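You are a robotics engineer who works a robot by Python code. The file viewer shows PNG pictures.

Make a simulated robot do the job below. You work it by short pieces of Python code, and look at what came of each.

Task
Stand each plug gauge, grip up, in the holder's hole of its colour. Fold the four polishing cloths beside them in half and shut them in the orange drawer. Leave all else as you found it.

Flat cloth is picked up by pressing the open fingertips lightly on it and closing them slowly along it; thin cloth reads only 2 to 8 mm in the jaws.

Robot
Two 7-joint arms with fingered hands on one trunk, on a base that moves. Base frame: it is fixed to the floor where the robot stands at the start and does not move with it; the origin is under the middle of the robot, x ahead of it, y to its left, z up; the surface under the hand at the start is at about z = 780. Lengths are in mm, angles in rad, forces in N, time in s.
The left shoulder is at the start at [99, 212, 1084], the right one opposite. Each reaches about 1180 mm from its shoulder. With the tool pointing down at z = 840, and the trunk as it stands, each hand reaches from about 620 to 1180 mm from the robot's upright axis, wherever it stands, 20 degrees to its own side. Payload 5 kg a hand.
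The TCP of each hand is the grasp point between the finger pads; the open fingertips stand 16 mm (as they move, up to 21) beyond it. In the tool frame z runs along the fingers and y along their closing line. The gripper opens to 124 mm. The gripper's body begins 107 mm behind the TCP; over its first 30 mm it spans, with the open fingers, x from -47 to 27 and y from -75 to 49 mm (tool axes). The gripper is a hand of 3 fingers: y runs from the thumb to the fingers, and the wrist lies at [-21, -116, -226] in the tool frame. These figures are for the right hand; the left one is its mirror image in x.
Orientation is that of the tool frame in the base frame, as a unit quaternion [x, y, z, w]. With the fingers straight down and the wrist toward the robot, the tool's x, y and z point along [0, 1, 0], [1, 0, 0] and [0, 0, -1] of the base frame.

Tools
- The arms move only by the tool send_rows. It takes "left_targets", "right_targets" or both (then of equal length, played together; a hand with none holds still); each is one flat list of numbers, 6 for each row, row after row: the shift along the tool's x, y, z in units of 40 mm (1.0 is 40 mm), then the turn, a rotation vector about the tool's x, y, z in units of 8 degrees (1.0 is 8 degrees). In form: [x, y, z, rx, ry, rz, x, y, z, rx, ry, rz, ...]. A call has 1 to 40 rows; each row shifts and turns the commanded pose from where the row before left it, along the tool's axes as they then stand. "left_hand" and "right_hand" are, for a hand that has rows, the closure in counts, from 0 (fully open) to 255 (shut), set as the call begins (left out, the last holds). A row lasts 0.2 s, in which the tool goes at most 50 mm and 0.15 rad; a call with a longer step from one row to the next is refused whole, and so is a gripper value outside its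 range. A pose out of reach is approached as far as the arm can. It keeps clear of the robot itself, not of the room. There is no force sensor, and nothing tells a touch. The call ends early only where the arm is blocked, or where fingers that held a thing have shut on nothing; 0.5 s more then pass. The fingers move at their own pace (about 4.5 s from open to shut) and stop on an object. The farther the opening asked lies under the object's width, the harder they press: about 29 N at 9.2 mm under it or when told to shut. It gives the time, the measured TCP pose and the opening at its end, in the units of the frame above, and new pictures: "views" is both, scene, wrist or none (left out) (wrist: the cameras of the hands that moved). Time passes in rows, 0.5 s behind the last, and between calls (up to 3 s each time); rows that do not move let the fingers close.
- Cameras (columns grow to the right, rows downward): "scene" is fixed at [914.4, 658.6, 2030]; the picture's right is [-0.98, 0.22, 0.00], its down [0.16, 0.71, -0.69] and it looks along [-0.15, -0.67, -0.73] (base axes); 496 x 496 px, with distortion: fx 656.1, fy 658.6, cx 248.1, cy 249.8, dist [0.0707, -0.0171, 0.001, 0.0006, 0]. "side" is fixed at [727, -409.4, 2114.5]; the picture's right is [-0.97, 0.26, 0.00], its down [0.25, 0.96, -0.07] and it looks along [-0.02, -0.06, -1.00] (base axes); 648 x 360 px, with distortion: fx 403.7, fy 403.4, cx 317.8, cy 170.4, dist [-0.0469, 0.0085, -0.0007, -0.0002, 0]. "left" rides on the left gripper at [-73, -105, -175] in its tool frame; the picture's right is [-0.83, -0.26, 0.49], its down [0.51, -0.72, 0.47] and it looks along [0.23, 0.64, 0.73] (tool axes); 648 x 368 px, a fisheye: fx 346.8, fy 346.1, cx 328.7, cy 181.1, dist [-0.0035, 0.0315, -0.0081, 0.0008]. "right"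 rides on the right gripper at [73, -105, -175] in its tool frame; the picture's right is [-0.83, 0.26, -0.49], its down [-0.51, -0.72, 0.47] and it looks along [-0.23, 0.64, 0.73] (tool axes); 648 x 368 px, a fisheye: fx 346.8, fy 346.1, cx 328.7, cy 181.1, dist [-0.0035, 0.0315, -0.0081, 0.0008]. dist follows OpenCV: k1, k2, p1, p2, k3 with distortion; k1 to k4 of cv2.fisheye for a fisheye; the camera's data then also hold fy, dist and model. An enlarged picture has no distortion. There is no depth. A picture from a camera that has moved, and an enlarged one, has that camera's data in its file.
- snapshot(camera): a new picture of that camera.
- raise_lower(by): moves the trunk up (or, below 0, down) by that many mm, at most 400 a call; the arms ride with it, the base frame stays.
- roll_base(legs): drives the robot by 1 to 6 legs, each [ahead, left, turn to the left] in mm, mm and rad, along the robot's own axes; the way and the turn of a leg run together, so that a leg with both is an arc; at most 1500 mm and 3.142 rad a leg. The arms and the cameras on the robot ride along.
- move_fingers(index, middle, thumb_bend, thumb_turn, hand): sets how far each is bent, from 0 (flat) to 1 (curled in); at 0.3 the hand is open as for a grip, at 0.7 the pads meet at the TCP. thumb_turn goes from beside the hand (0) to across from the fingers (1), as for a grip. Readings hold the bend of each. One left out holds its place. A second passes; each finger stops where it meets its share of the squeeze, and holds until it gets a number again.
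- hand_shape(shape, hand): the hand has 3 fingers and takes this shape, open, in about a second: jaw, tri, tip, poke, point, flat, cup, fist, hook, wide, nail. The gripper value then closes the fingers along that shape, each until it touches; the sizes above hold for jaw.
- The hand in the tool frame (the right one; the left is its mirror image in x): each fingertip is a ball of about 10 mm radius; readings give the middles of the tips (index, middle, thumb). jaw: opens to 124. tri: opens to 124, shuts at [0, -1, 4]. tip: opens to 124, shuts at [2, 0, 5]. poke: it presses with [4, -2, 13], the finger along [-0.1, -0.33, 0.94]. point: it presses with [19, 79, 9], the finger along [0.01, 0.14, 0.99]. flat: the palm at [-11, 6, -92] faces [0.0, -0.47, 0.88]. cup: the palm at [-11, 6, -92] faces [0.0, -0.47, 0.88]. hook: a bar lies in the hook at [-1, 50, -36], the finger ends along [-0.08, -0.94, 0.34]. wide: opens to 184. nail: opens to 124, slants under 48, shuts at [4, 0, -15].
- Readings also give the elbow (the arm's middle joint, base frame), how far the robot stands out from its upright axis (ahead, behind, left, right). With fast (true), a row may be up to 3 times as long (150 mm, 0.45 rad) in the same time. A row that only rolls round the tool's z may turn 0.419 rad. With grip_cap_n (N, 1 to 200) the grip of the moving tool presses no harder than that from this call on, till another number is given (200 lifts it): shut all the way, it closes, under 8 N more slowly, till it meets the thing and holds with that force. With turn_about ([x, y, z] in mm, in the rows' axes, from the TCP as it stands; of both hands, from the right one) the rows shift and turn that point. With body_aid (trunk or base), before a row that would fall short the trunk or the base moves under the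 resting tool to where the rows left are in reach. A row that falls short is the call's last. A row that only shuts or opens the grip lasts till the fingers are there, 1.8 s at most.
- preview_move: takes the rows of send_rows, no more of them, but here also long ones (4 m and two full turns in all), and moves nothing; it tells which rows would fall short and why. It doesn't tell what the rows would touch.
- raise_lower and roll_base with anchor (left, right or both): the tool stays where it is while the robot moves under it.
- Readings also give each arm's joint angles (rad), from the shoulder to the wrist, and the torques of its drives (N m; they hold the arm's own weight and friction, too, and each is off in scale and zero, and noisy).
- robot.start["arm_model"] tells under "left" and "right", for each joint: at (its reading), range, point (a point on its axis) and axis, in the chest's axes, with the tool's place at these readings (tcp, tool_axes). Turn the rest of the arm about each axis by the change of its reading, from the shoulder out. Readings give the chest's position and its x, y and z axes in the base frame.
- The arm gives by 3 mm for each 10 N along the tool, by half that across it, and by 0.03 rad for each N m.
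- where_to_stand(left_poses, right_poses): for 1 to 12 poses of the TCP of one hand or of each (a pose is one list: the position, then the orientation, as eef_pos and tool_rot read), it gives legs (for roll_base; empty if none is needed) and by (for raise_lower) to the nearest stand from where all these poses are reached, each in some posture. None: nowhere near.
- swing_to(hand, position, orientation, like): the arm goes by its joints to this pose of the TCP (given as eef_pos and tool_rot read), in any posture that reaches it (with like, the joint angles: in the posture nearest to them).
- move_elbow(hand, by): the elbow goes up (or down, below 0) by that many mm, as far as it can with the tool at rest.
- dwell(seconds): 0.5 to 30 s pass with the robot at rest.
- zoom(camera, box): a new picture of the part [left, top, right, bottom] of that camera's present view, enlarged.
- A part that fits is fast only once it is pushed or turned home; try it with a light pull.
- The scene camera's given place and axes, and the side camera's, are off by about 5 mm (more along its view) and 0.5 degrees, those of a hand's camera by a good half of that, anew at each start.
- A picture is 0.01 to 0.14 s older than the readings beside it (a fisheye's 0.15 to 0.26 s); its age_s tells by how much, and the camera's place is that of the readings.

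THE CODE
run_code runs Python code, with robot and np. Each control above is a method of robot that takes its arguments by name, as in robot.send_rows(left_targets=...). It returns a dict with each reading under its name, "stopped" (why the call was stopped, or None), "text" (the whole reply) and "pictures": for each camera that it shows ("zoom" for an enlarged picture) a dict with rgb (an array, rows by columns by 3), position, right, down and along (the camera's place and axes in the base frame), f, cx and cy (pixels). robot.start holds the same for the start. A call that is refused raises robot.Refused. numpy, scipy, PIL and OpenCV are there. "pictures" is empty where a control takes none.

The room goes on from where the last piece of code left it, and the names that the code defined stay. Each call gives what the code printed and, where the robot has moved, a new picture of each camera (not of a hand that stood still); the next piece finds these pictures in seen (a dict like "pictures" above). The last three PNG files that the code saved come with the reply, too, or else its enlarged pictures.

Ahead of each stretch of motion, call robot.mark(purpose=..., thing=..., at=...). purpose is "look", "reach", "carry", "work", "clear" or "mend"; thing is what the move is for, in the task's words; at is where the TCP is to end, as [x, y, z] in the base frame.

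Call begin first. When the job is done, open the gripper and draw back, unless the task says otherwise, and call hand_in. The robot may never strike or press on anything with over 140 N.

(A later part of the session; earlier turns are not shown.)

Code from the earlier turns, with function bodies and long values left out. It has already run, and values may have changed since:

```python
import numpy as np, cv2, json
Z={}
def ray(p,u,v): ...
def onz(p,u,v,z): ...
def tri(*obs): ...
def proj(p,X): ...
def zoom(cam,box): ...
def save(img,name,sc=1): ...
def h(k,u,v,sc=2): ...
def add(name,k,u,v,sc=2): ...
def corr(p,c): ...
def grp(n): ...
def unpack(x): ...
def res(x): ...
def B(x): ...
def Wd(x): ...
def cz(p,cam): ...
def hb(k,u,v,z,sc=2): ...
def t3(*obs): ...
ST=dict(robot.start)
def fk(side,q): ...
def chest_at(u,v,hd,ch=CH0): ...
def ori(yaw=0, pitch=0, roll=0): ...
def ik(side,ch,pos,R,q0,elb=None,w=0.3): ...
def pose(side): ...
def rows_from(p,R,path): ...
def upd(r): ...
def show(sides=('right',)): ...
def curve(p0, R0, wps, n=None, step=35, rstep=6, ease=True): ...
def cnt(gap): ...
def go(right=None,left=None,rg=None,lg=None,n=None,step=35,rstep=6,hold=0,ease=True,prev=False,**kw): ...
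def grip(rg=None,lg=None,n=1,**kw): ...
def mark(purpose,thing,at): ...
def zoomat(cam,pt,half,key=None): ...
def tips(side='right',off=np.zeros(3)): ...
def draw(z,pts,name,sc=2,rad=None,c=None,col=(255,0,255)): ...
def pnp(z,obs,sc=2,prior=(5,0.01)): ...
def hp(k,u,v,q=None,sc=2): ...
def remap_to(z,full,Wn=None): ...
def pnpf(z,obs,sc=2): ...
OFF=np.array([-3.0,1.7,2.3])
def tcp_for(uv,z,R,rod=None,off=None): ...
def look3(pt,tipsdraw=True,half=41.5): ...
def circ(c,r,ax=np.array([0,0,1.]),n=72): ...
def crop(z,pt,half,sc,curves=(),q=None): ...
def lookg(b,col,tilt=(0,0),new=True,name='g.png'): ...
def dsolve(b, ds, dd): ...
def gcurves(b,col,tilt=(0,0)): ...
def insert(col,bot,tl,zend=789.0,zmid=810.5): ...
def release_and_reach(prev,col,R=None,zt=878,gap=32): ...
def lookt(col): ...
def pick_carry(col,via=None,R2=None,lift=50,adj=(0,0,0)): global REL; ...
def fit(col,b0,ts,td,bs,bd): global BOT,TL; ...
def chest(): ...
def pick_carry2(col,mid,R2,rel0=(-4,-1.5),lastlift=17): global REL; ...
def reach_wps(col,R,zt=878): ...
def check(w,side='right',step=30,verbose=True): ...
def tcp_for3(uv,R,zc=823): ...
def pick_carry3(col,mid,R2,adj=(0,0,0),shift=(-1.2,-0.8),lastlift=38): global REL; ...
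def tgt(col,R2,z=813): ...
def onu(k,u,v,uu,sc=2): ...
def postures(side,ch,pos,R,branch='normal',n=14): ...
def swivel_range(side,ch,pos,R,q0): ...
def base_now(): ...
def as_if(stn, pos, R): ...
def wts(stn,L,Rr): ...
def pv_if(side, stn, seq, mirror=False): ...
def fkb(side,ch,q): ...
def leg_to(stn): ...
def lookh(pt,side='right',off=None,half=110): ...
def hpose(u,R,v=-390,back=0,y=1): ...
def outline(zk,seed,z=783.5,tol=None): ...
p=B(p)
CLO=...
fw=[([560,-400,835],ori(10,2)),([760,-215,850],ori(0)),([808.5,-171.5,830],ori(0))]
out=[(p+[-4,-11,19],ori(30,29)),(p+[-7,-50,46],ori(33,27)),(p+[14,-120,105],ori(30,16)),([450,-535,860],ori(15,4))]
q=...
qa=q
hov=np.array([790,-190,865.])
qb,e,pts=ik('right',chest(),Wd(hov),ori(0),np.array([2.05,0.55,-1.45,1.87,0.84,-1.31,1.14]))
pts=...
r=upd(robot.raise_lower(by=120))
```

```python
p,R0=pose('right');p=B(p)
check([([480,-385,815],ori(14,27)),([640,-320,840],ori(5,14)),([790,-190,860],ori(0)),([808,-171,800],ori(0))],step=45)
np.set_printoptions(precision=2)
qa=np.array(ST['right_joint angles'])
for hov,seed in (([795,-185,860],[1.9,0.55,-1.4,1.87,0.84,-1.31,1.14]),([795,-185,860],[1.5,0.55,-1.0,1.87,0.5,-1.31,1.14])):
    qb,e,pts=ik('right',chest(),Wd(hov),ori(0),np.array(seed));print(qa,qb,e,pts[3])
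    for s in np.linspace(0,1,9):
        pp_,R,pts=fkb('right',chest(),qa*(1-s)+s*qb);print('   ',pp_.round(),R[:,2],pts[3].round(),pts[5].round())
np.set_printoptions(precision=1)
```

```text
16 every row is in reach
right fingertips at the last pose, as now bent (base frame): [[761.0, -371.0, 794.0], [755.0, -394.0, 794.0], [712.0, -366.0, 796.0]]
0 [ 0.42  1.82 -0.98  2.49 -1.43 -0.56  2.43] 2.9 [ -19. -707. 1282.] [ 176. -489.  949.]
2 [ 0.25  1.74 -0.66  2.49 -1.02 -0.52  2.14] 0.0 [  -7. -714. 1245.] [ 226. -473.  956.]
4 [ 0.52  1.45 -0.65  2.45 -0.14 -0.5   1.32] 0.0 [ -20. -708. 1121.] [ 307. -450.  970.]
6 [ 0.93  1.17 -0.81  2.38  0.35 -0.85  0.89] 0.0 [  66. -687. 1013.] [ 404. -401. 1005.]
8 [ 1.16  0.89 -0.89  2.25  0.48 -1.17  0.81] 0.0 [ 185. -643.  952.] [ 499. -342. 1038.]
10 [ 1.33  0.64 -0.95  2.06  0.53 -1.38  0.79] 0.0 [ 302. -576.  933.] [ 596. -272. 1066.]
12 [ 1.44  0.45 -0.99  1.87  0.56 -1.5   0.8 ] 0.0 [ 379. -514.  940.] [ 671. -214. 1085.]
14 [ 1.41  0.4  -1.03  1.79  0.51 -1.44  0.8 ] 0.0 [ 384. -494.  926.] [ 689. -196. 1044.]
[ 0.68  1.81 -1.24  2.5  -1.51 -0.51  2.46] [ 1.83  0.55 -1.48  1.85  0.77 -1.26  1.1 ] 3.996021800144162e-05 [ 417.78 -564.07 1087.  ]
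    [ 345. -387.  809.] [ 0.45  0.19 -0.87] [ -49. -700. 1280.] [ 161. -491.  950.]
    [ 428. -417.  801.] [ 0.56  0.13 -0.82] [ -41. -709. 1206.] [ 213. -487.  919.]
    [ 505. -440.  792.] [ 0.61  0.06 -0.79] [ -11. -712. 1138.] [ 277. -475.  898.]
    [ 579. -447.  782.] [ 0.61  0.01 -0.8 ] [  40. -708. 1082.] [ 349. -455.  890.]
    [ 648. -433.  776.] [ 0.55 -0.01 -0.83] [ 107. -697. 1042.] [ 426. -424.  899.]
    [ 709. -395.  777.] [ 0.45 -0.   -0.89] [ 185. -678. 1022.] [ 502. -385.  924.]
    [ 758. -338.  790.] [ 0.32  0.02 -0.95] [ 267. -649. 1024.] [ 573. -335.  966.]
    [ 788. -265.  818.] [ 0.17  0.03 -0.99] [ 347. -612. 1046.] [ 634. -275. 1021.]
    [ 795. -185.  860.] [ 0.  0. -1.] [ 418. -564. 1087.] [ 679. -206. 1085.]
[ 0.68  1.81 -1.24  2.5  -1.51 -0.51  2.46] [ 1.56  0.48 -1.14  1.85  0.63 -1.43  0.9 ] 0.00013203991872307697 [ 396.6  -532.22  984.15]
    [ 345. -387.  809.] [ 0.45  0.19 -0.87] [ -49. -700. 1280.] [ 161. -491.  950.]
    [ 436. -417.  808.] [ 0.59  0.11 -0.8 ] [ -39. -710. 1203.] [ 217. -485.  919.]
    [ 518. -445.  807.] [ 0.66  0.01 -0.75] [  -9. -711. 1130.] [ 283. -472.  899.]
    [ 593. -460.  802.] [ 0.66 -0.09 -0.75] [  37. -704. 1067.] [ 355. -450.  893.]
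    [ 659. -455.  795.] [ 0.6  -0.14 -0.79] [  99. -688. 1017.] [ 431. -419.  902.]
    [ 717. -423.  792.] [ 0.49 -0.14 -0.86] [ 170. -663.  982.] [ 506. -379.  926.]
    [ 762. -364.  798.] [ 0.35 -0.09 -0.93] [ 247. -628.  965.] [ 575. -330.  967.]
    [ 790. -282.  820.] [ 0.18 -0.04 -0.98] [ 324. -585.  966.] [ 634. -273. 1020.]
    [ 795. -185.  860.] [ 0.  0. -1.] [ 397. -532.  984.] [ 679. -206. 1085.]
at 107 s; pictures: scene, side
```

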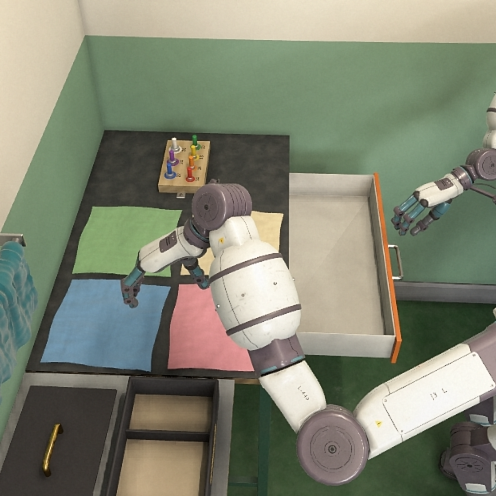

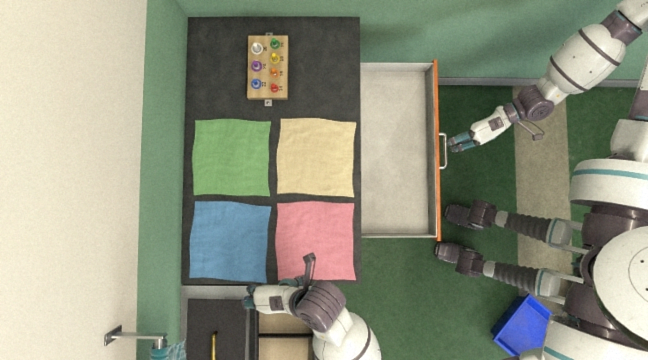

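```python
RD=ori(0)
OFFR=OFF.copy();OFFL=np.zeros(3)
def pin(nm,side,z): 
    c=CLO[nm][side[0]];return np.array([c[0],c[1],z])-(OFFR if side=='right' else OFFL)
wr=[([480,-385,818],ori(14,27)),([640,-320,848],ori(5,14)),([780,-195,852],RD),(pin('pink','right',818),RD)]
wl=[([850,28,930],ori(5)),(pin('pink','left',850),RD),(pin('pink','left',818),RD)]
r=go(right=wr,left=wl,step=38,prev=True)
if 'every row is in reach' in r:
    mark('reach','pink polishing cloth',pin('pink','right',796))
    r=go(right=wr,left=wl,step=38,rg=cnt(44),lg=cnt(44));show(('right','left'));print(r['text'][-700:])
def look2(half=110):
    rows=[]
    for side,off in (('right',OFFR),('left',OFFL)):
        pt=B(pose(side)[0]);zoomat('scene',pt,41.5,'t1'+side[0]);zoomat('side',pt,54,'t2'+side[0]);out=[]
        for k in ('t1','t2'):
            z=Z[k+side[0]];q=cz(z,z['cam']);cs=[(circ(B(x),10,B(x-q['position']),40),(255,0,255)) for x in tips(side,off=Wd(off))]
            out.append(crop(z,pt,half,4,cs))
        save(np.hstack(out),'p_'+side+'.png')
look2()
```

```text
19 every row is in reach
left fingertips at the last pose, as now bent (base frame): [[854.0, -208.0, 815.0], [862.0, -184.0, 814.0], [719.0, -162.0, 817.0]]
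right fingertips at the last pose, as now bent (base frame): [[764.0, -374.0, 810.0], [758.0, -398.0, 810.0], [715.0, -370.0, 812.0]]
right bench [ 811.2 -171.6  815.4] ypr [ 0.  -0.  -0.3] gap 42.4 elbow [ 395. -504.  949.] q [1.477, 0.422, -1.107, 1.765, 0.555, -1.398, 0.852] tips [[8.3, 31.2, 5.0], [-16.3, 32.2, 4.7], [0.0, -32.0, 3.2]]
left bench [808.5  29.2 819.1] ypr [ 0.   0.2 -0. ] gap 43.4 elbow [494. 432. 941.] q [1.164, 0.836, -0.754, 2.054, 0.478, -1.564, 1.082] tips [[-8.6, 31.1, 4.7], [15.4, 30.6, 5.9], [0.0, -32.8, 3.8]]
t 111.1 base [49.5, -34.2, -0.528] chest [103.6, -64.3, 1207.6]
42.4
right_shape: jaw
right_bend: [0.56, 0.56, 0.57, 1.0]
right_fingertips: [[8.3, 31.2, 5.0], [-16.3, 32.2, 4.7], [0.0, -32.0, 3.2]]
right_joint angles: [1.477, 0.422, -1.107, 1.765, 0.555, -1.398, 0.852]
right_joint torques: [55.58, 0.63, 13.61, 7.84, -1.19, 1.36, -0.34]
right_elbow: [250.9, -589.0, 949.1]
left joints allow a turn about the tool's z of: [4.189, -1.745]
right joints allow a turn about the tool's z of: [2.094, -3.665]
trunk travel left (down, up): [-393.0, 171.0]
robot x, y, heading: [49.5, -34.2, -0.528]
stands out: [850.0, 270.0, 640.0, 470.0]
chest position: [103.6, -64.3, 1207.6]
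chest axes: [[0.746, -0.4368, -0.5026], [0.5053, 0.863, -0.0001], [0.4338, -0.2539, 0.8645]]
at 111 s; pictures: scene, right, left, side, p_right.png, p_left.png
```

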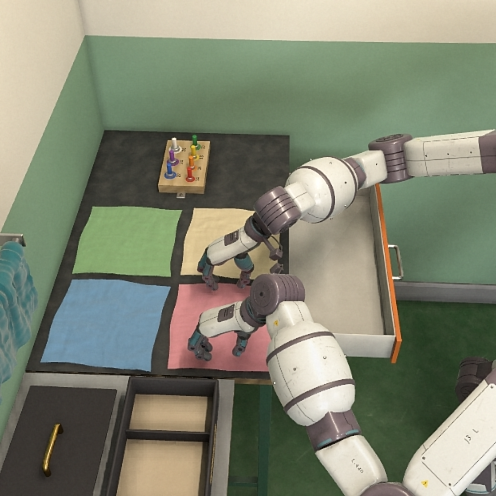

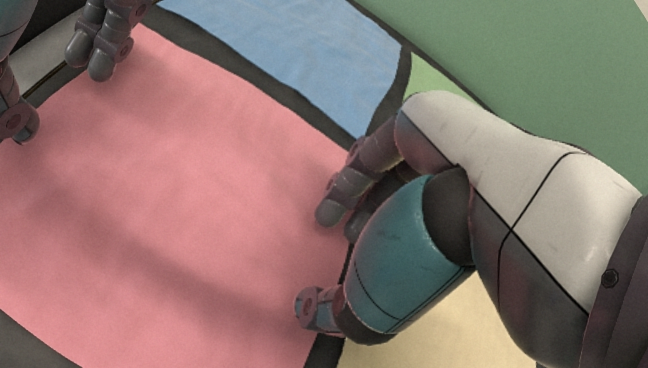

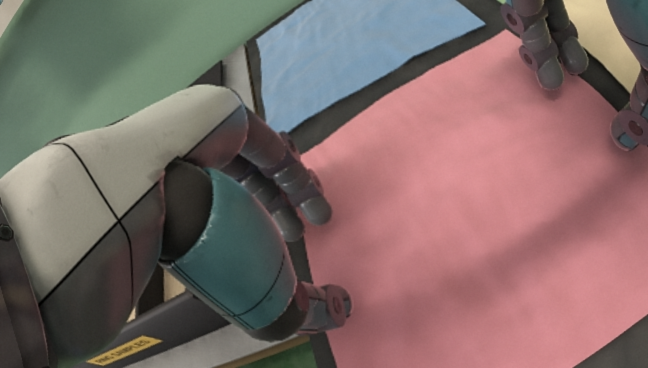

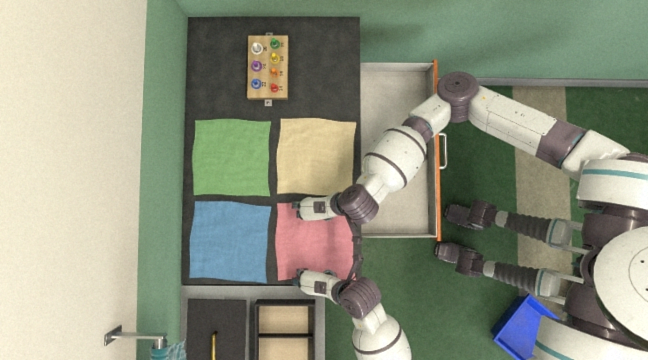

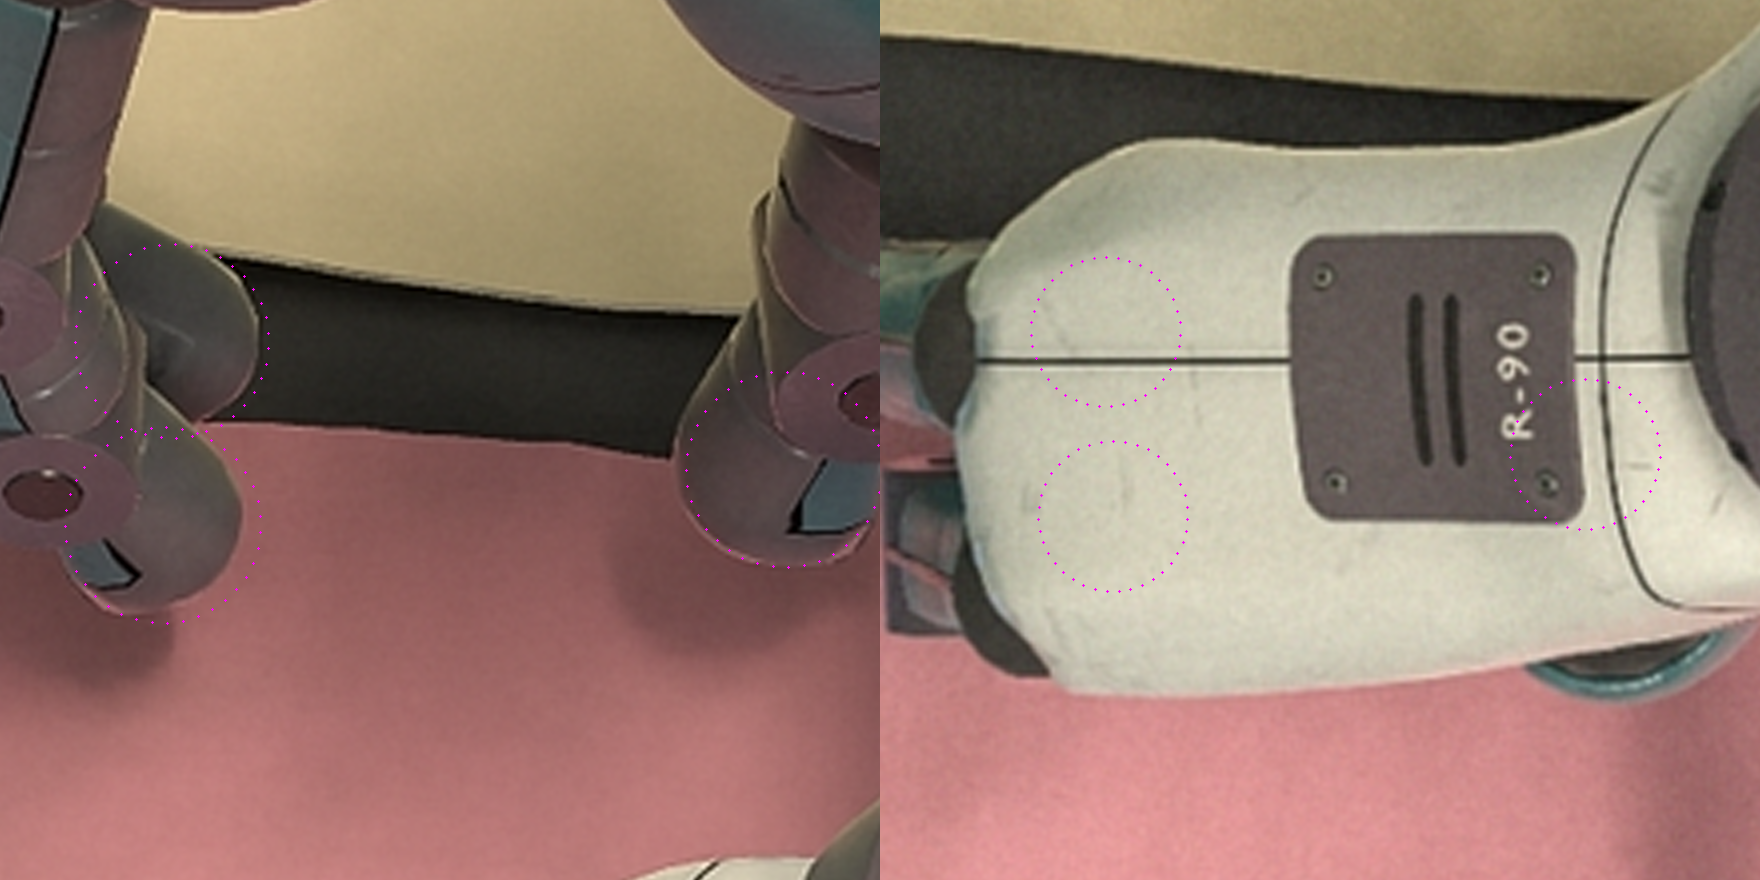

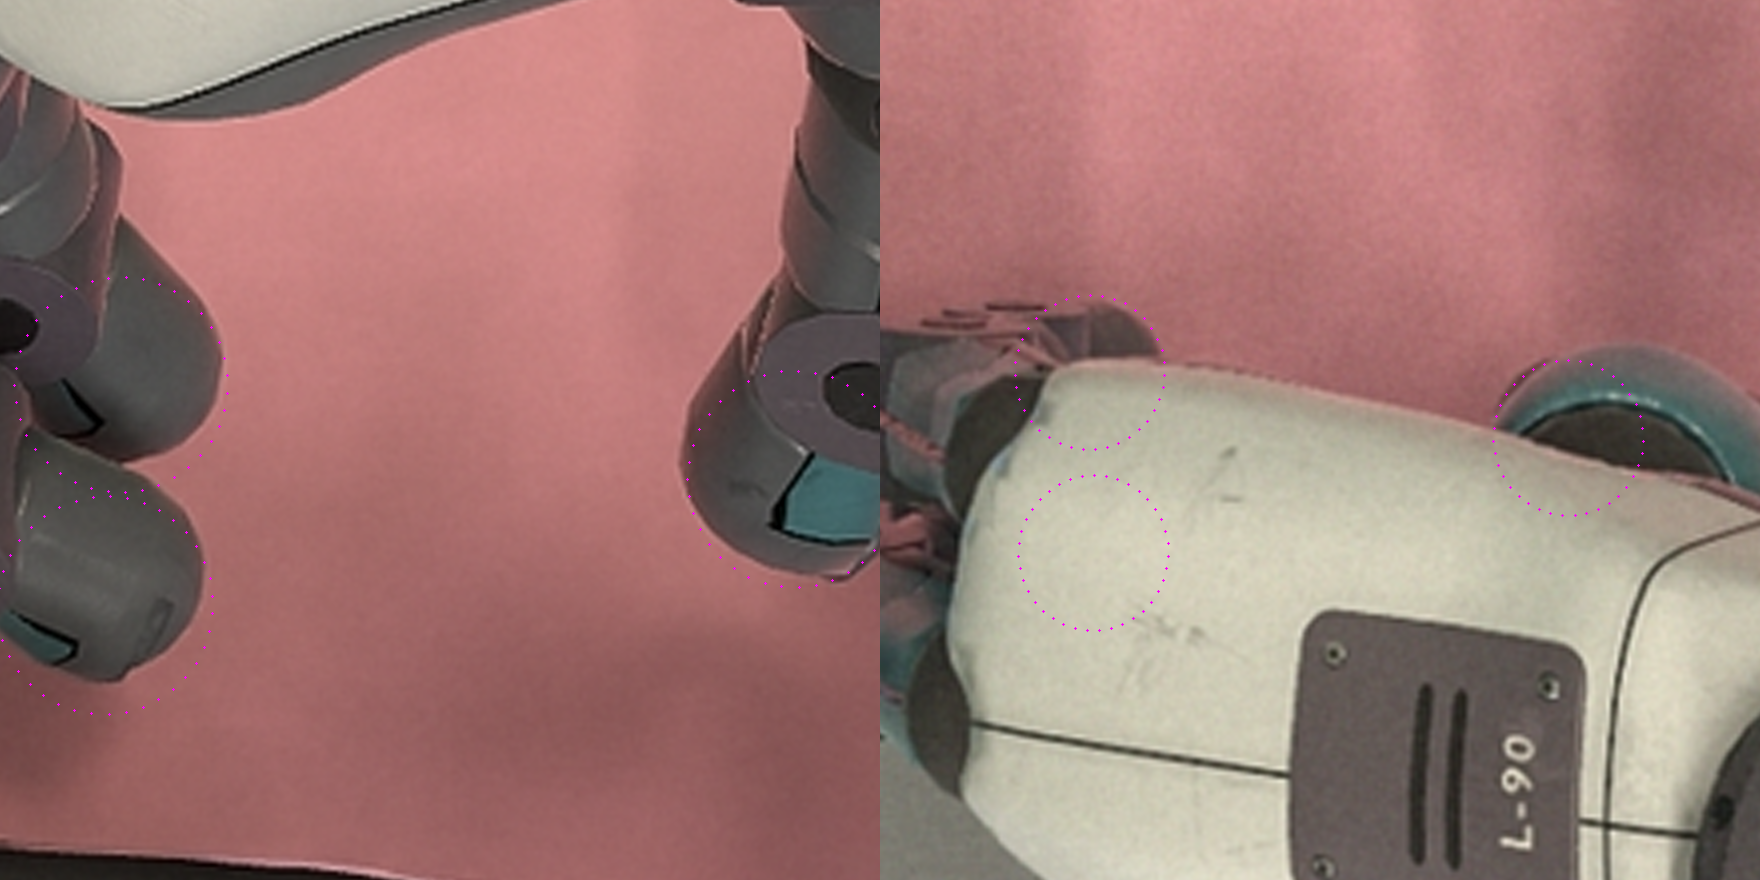

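```python
OFFR=np.array([-1.6,1.0,3.0]);OFFL=np.array([0.5,0.3,4.0])
tq0={s:np.array(ST[s+'_joint torques']) for s in ('right','left')}
tr,tl_=pin('pink','right',795),pin('pink','left',795)
go(right=[(tr,RD)],left=[(tl_,RD)],n=4);show(('right','left'));print(tr,tl_)
def force(side,tq0):
    ch=chest();q=np.array(ST[side+'_joint angles']);p,R,pts,ax=fk(side,q)
    J=np.array([np.cross(ax[i],(p-pts[i])/1000) for i in range(7)])
    F=np.linalg.lstsq(J,-(np.array(ST[side+'_joint torques'])-tq0),rcond=None)[0];return B(ch[1]@F)
for s in tq0: print(s,force(s,tq0[s]))
look2()
```

```text
right bench [ 809.4 -172.5  795. ] ypr [0.  0.1 0.4] gap 43.0 elbow [ 386. -503.  938.] q [1.445, 0.426, -1.115, 1.756, 0.52, -1.361, 0.853] tips [[8.3, 31.2, 5.0], [-16.3, 32.2, 4.7], [0.0, -32.0, 3.2]]
left bench [806.2  28.6 794.1] ypr [0.  0.2 0.1] gap 43.6 elbow [485. 431. 931.] q [1.127, 0.829, -0.764, 2.037, 0.442, -1.525, 1.089] tips [[-8.6, 31.1, 4.7], [15.4, 30.6, 5.9], [0.0, -32.8, 3.8]]
t 112.3 base [49.5, -34.2, -0.526] chest [102.2, -64.1, 1208.3]
[ 810.1 -172.5  792. ] [807.   28.2 791. ]
right [ 0.7 -0.5  7.3]
left [ 3.2 -2.3  3.9]
at 112 s; pictures: scene, right, left, side, p_right.png, p_left.png
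```

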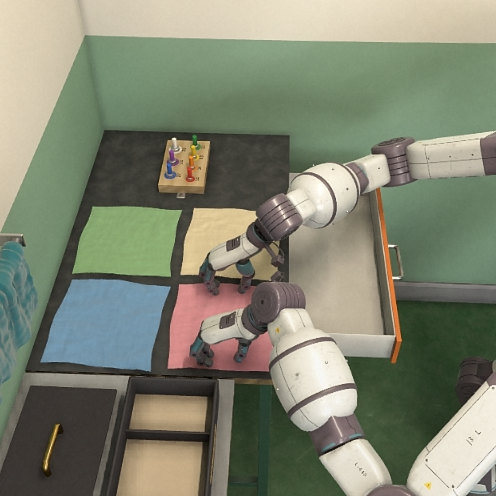

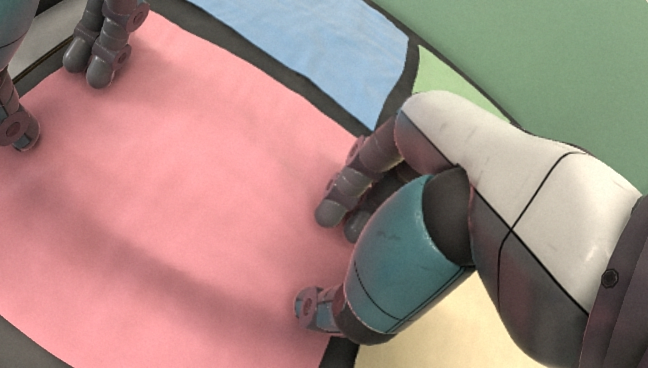

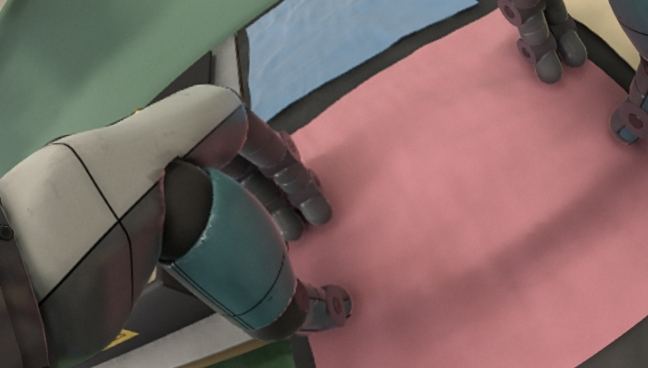

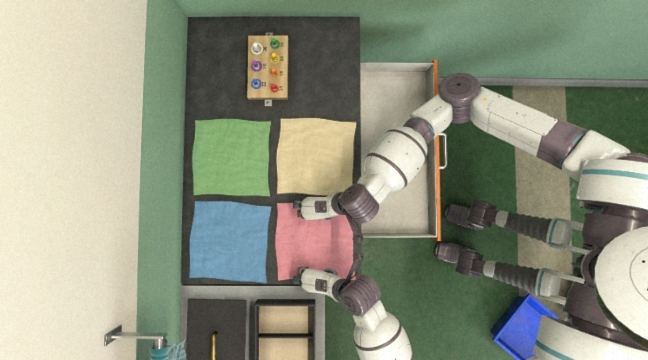

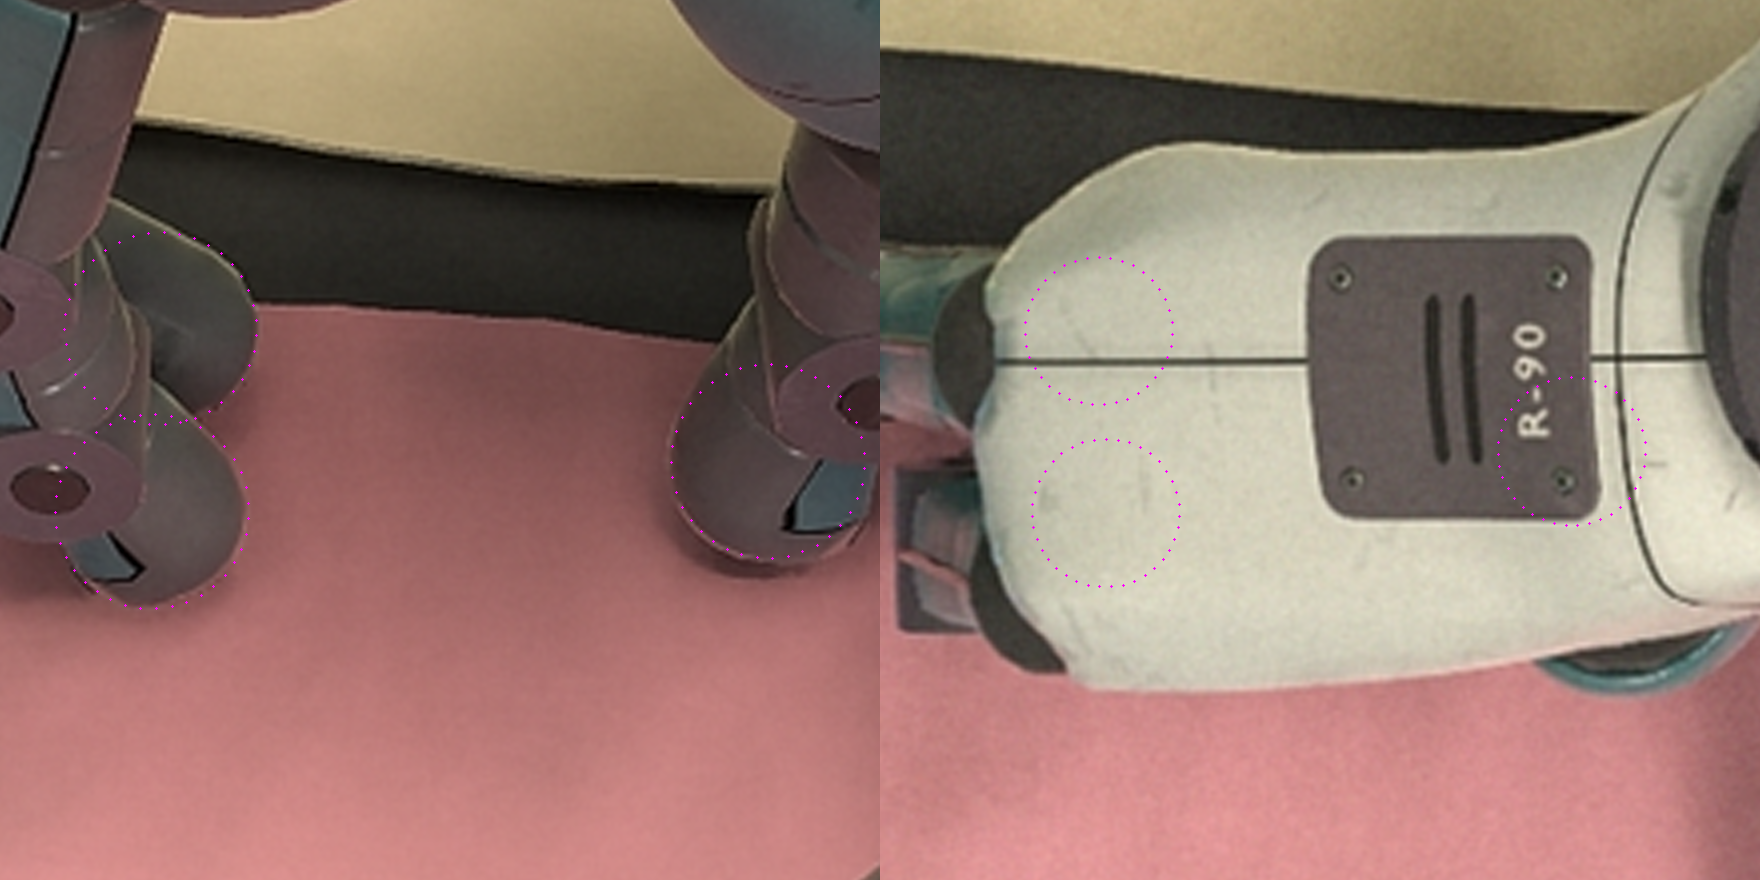

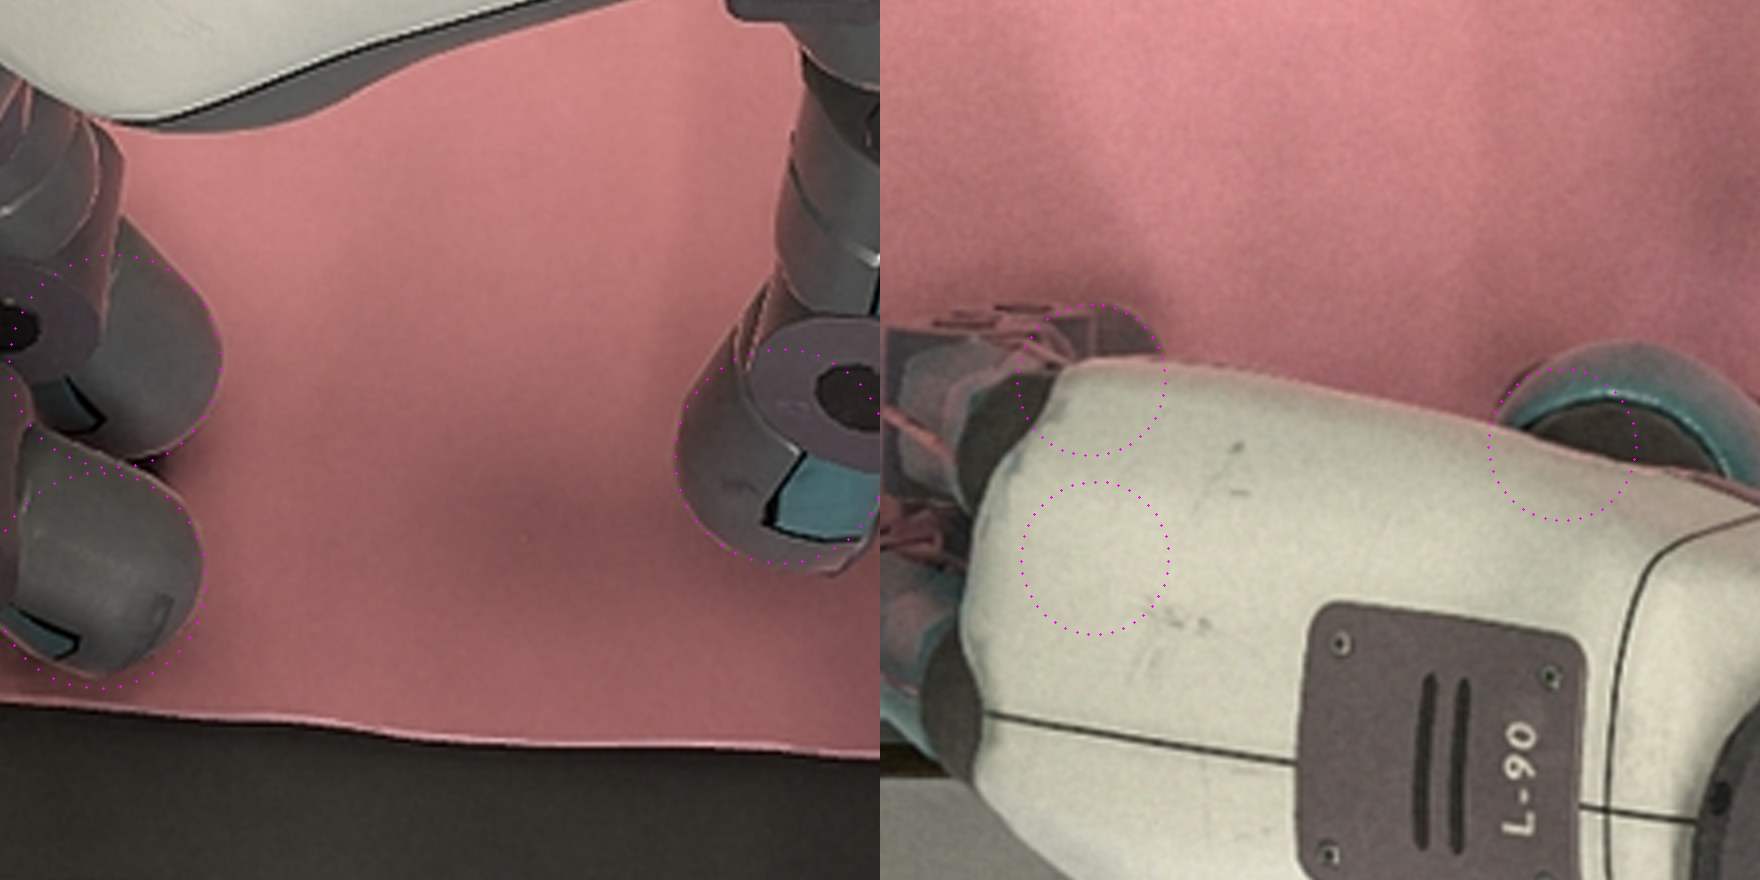

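```python
CMD={'right':(Wd(tr),RD),'left':(Wd(tl_),RD)}
def go2(right,left,rg=None,lg=None,n=None,step=35,rstep=6,hold=0,ease=True,prev=False,**kw):
    # both hands, reckoned from the last commanded poses
    W_={'right':right,'left':left}
    N=n or max(len(curve(*CMD[s],W_[s],None,step,rstep,ease)) for s in W_);a={};ends={}
    for s in W_:
        pth=curve(*CMD[s],W_[s],N,step,rstep,ease);pth+=[pth[-1]]*hold;ends[s]=pth[-1]
        a[s+'_targets']=rows_from(*CMD[s],pth)
    if prev:
        r=robot.preview_move(**a);print(N,r['text'].split('\n')[0][:400]);return 'every row is in reach' in r
    if rg is not None: a['right_hand']=rg
    if lg is not None: a['left_hand']=lg
    r=upd(robot.send_rows(**a,**kw));CMD.update(ends)
    for s in W_: print(s,'meas-cmd',B(pose(s)[0]-CMD[s][0]))
    if 'short' in r['text']: print([l for l in r['text'].split('\n') if 'short' in l])
    return r
RP=ori(0,0.8)
mark('work','pink polishing cloth',tr)
go2([(tr-[0,0,0.5],RP)],[(tl_-[0,0,0.5],RP)],n=1,hold=7,rg=255,lg=255,grip_cap_n=7);show(('right','left'))
def lookw(name='w.png'):
    a=zoom('right',[200,110,440,350]);b=zoom('left',[208,110,448,350]);save(np.hstack([b['rgb'],a['rgb']]),name)
def looks(pt,half=60,name='s.png'):
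    a=zoomat('scene',pt,half);b=zoomat('side',pt,half*1.3);b2=cv2.resize(b['rgb'].astype(np.uint8),None,fx=496/359,fy=496/359,interpolation=cv2.INTER_CUBIC)[:496]
    save(np.hstack([a['rgb'].astype(np.uint8),b2]),name,1.4)
lookw();looks([808,-70,790])
```

```text
right meas-cmd [-1.8  0.2  4. ]
left meas-cmd [-2.9 -0.1  4.4]
right bench [ 808.3 -172.3  795.5] ypr [0.  0.1 0.6] gap 6.9 elbow [ 386. -504.  938.] q [1.443, 0.428, -1.115, 1.761, 0.517, -1.36, 0.857] tips [[8.0, -1.4, 4.7], [-15.9, 5.3, 5.6], [0.2, -30.0, 3.3]]
left bench [804.1  28.1 794.9] ypr [0.  0.1 0.5] gap 4.9 elbow [485. 432. 931.] q [1.126, 0.831, -0.764, 2.044, 0.436, -1.524, 1.093] tips [[-7.6, 2.8, 5.1], [15.1, 3.9, 4.6], [-0.2, -29.4, 4.1]]
t 114.3 base [49.5, -34.2, -0.528] chest [101.7, -63.9, 1208.1]
at 114 s; pictures: scene, right, left, side, w.png, s.png
```

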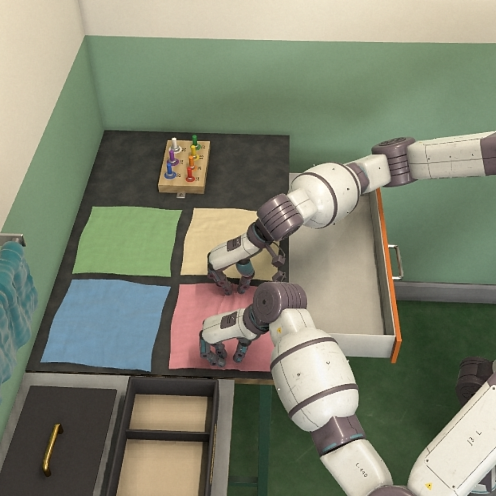

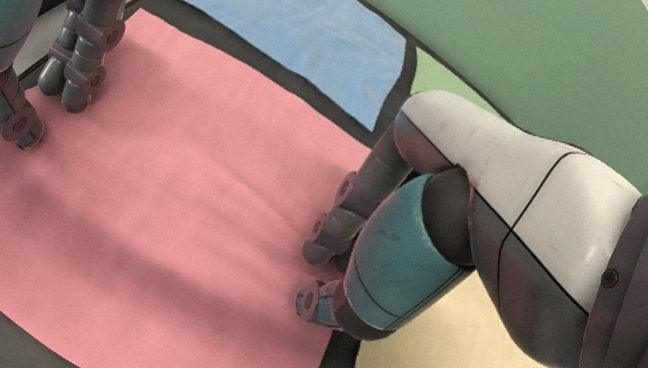

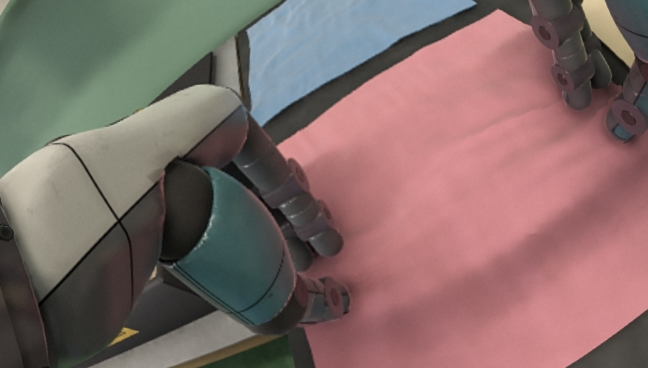

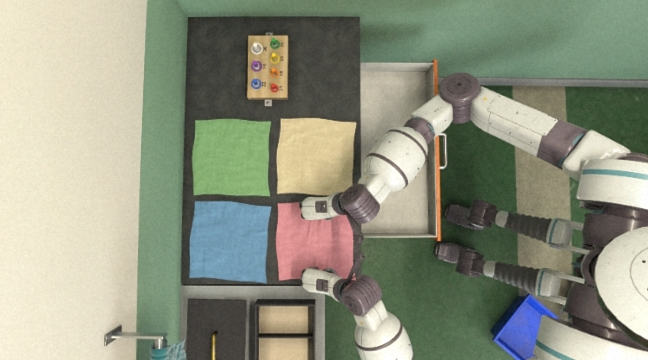

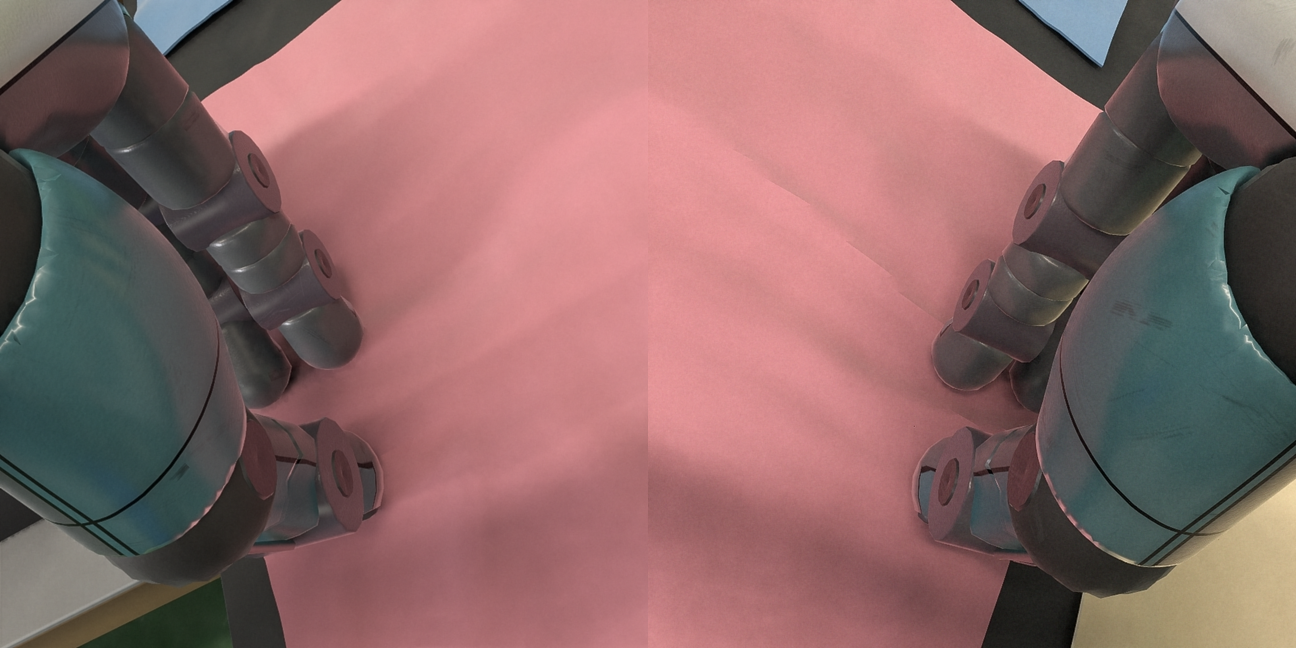

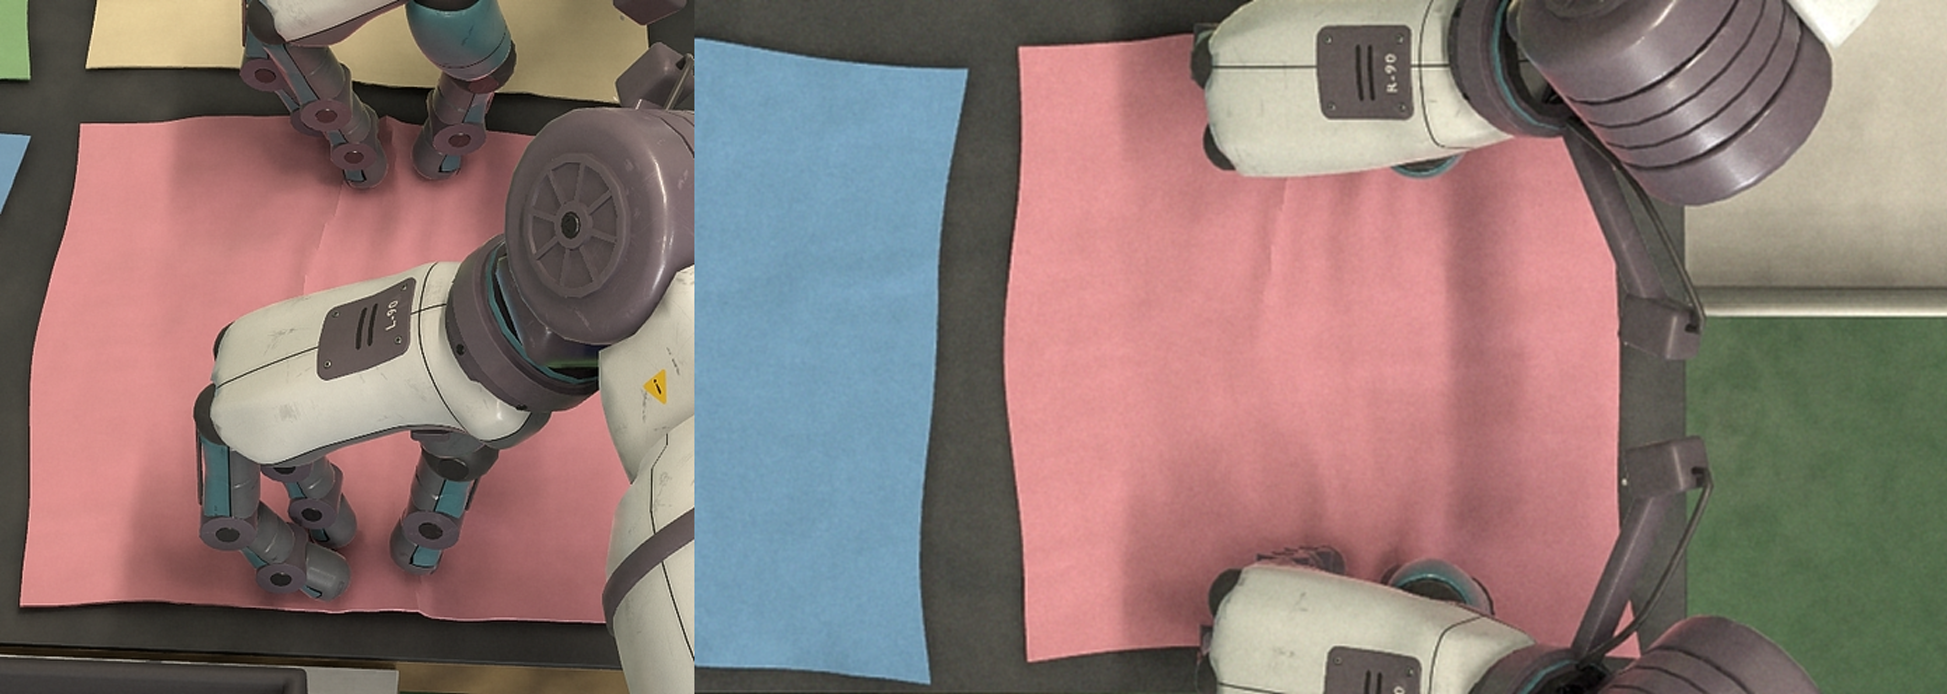

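```python
mark('mend','pink polishing cloth',tr)
grip(rg=cnt(44),lg=cnt(44),n=1)
RP=ori(0,-1.6)
tq1={s:np.array(ST[s+'_joint torques']) for s in ('right','left')}
go2([(tr+[0,0,-0.5],RP)],[(tl_+[0,0,-0.5],RP)],n=2);show(('right','left'))
for s in tq0: print(s,force(s,tq0[s]))
mark('work','pink polishing cloth',tr)
grip(rg=cnt(30),lg=cnt(30),n=1,grip_cap_n=20);show(('right','left'))
lookw();looks([808,-70,790])
```

```text
right meas-cmd [-0.9  0.2  3.2]
left meas-cmd [-0.4 -0.1  3.6]
right bench [ 809.2 -172.3  794.7] ypr [ 0.1  0.  -1. ] gap 42.0 elbow [ 390. -501.  940.] q [1.452, 0.419, -1.112, 1.744, 0.545, -1.375, 0.841] tips [[7.5, 33.4, 3.5], [-15.8, 33.2, 2.7], [-0.6, -25.7, 3.4]]
left bench [806.6  28.1 794.1] ypr [ 0.  -0.1 -1.1] gap 42.9 elbow [487. 430. 932.] q [1.134, 0.827, -0.757, 2.026, 0.468, -1.531, 1.08] tips [[-8.6, 32.3, 4.2], [15.2, 31.5, 4.2], [-0.3, -27.7, 3.0]]
t 116.9 base [49.5, -34.2, -0.526] chest [102.7, -64.3, 1208.1]
right [ 1.4 -0.3  3.8]
left [ 3.6 -1.   3.6]
STOPPED stopped in row 1 (right hand): the held thing left the tool; the commanded pose is now the measured one
right bench [ 810.7 -172.5  795.8] ypr [ 0.2 -0.1 -0.6] gap 29.8 elbow [ 390. -501.  940.] q [1.454, 0.419, -1.112, 1.745, 0.539, -1.375, 0.841] tips [[9.3, 25.9, 4.3], [-15.2, 21.9, 6.1], [-0.6, -25.7, 3.4]]
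left bench [808.   28.6 794.2] ypr [ 0.   0.1 -0.8] gap 21.4 elbow [487. 431. 932.] q [1.133, 0.827, -0.757, 2.026, 0.464, -1.527, 1.079] tips [[-7.9, 20.4, 5.0], [14.4, 23.5, 4.9], [0.3, -16.1, 2.9]]
t 118.6 base [49.5, -34.2, -0.528] chest [102.9, -64.1, 1207.9]
at 119 s; pictures: scene, right, left, side, w.png, s.png
```

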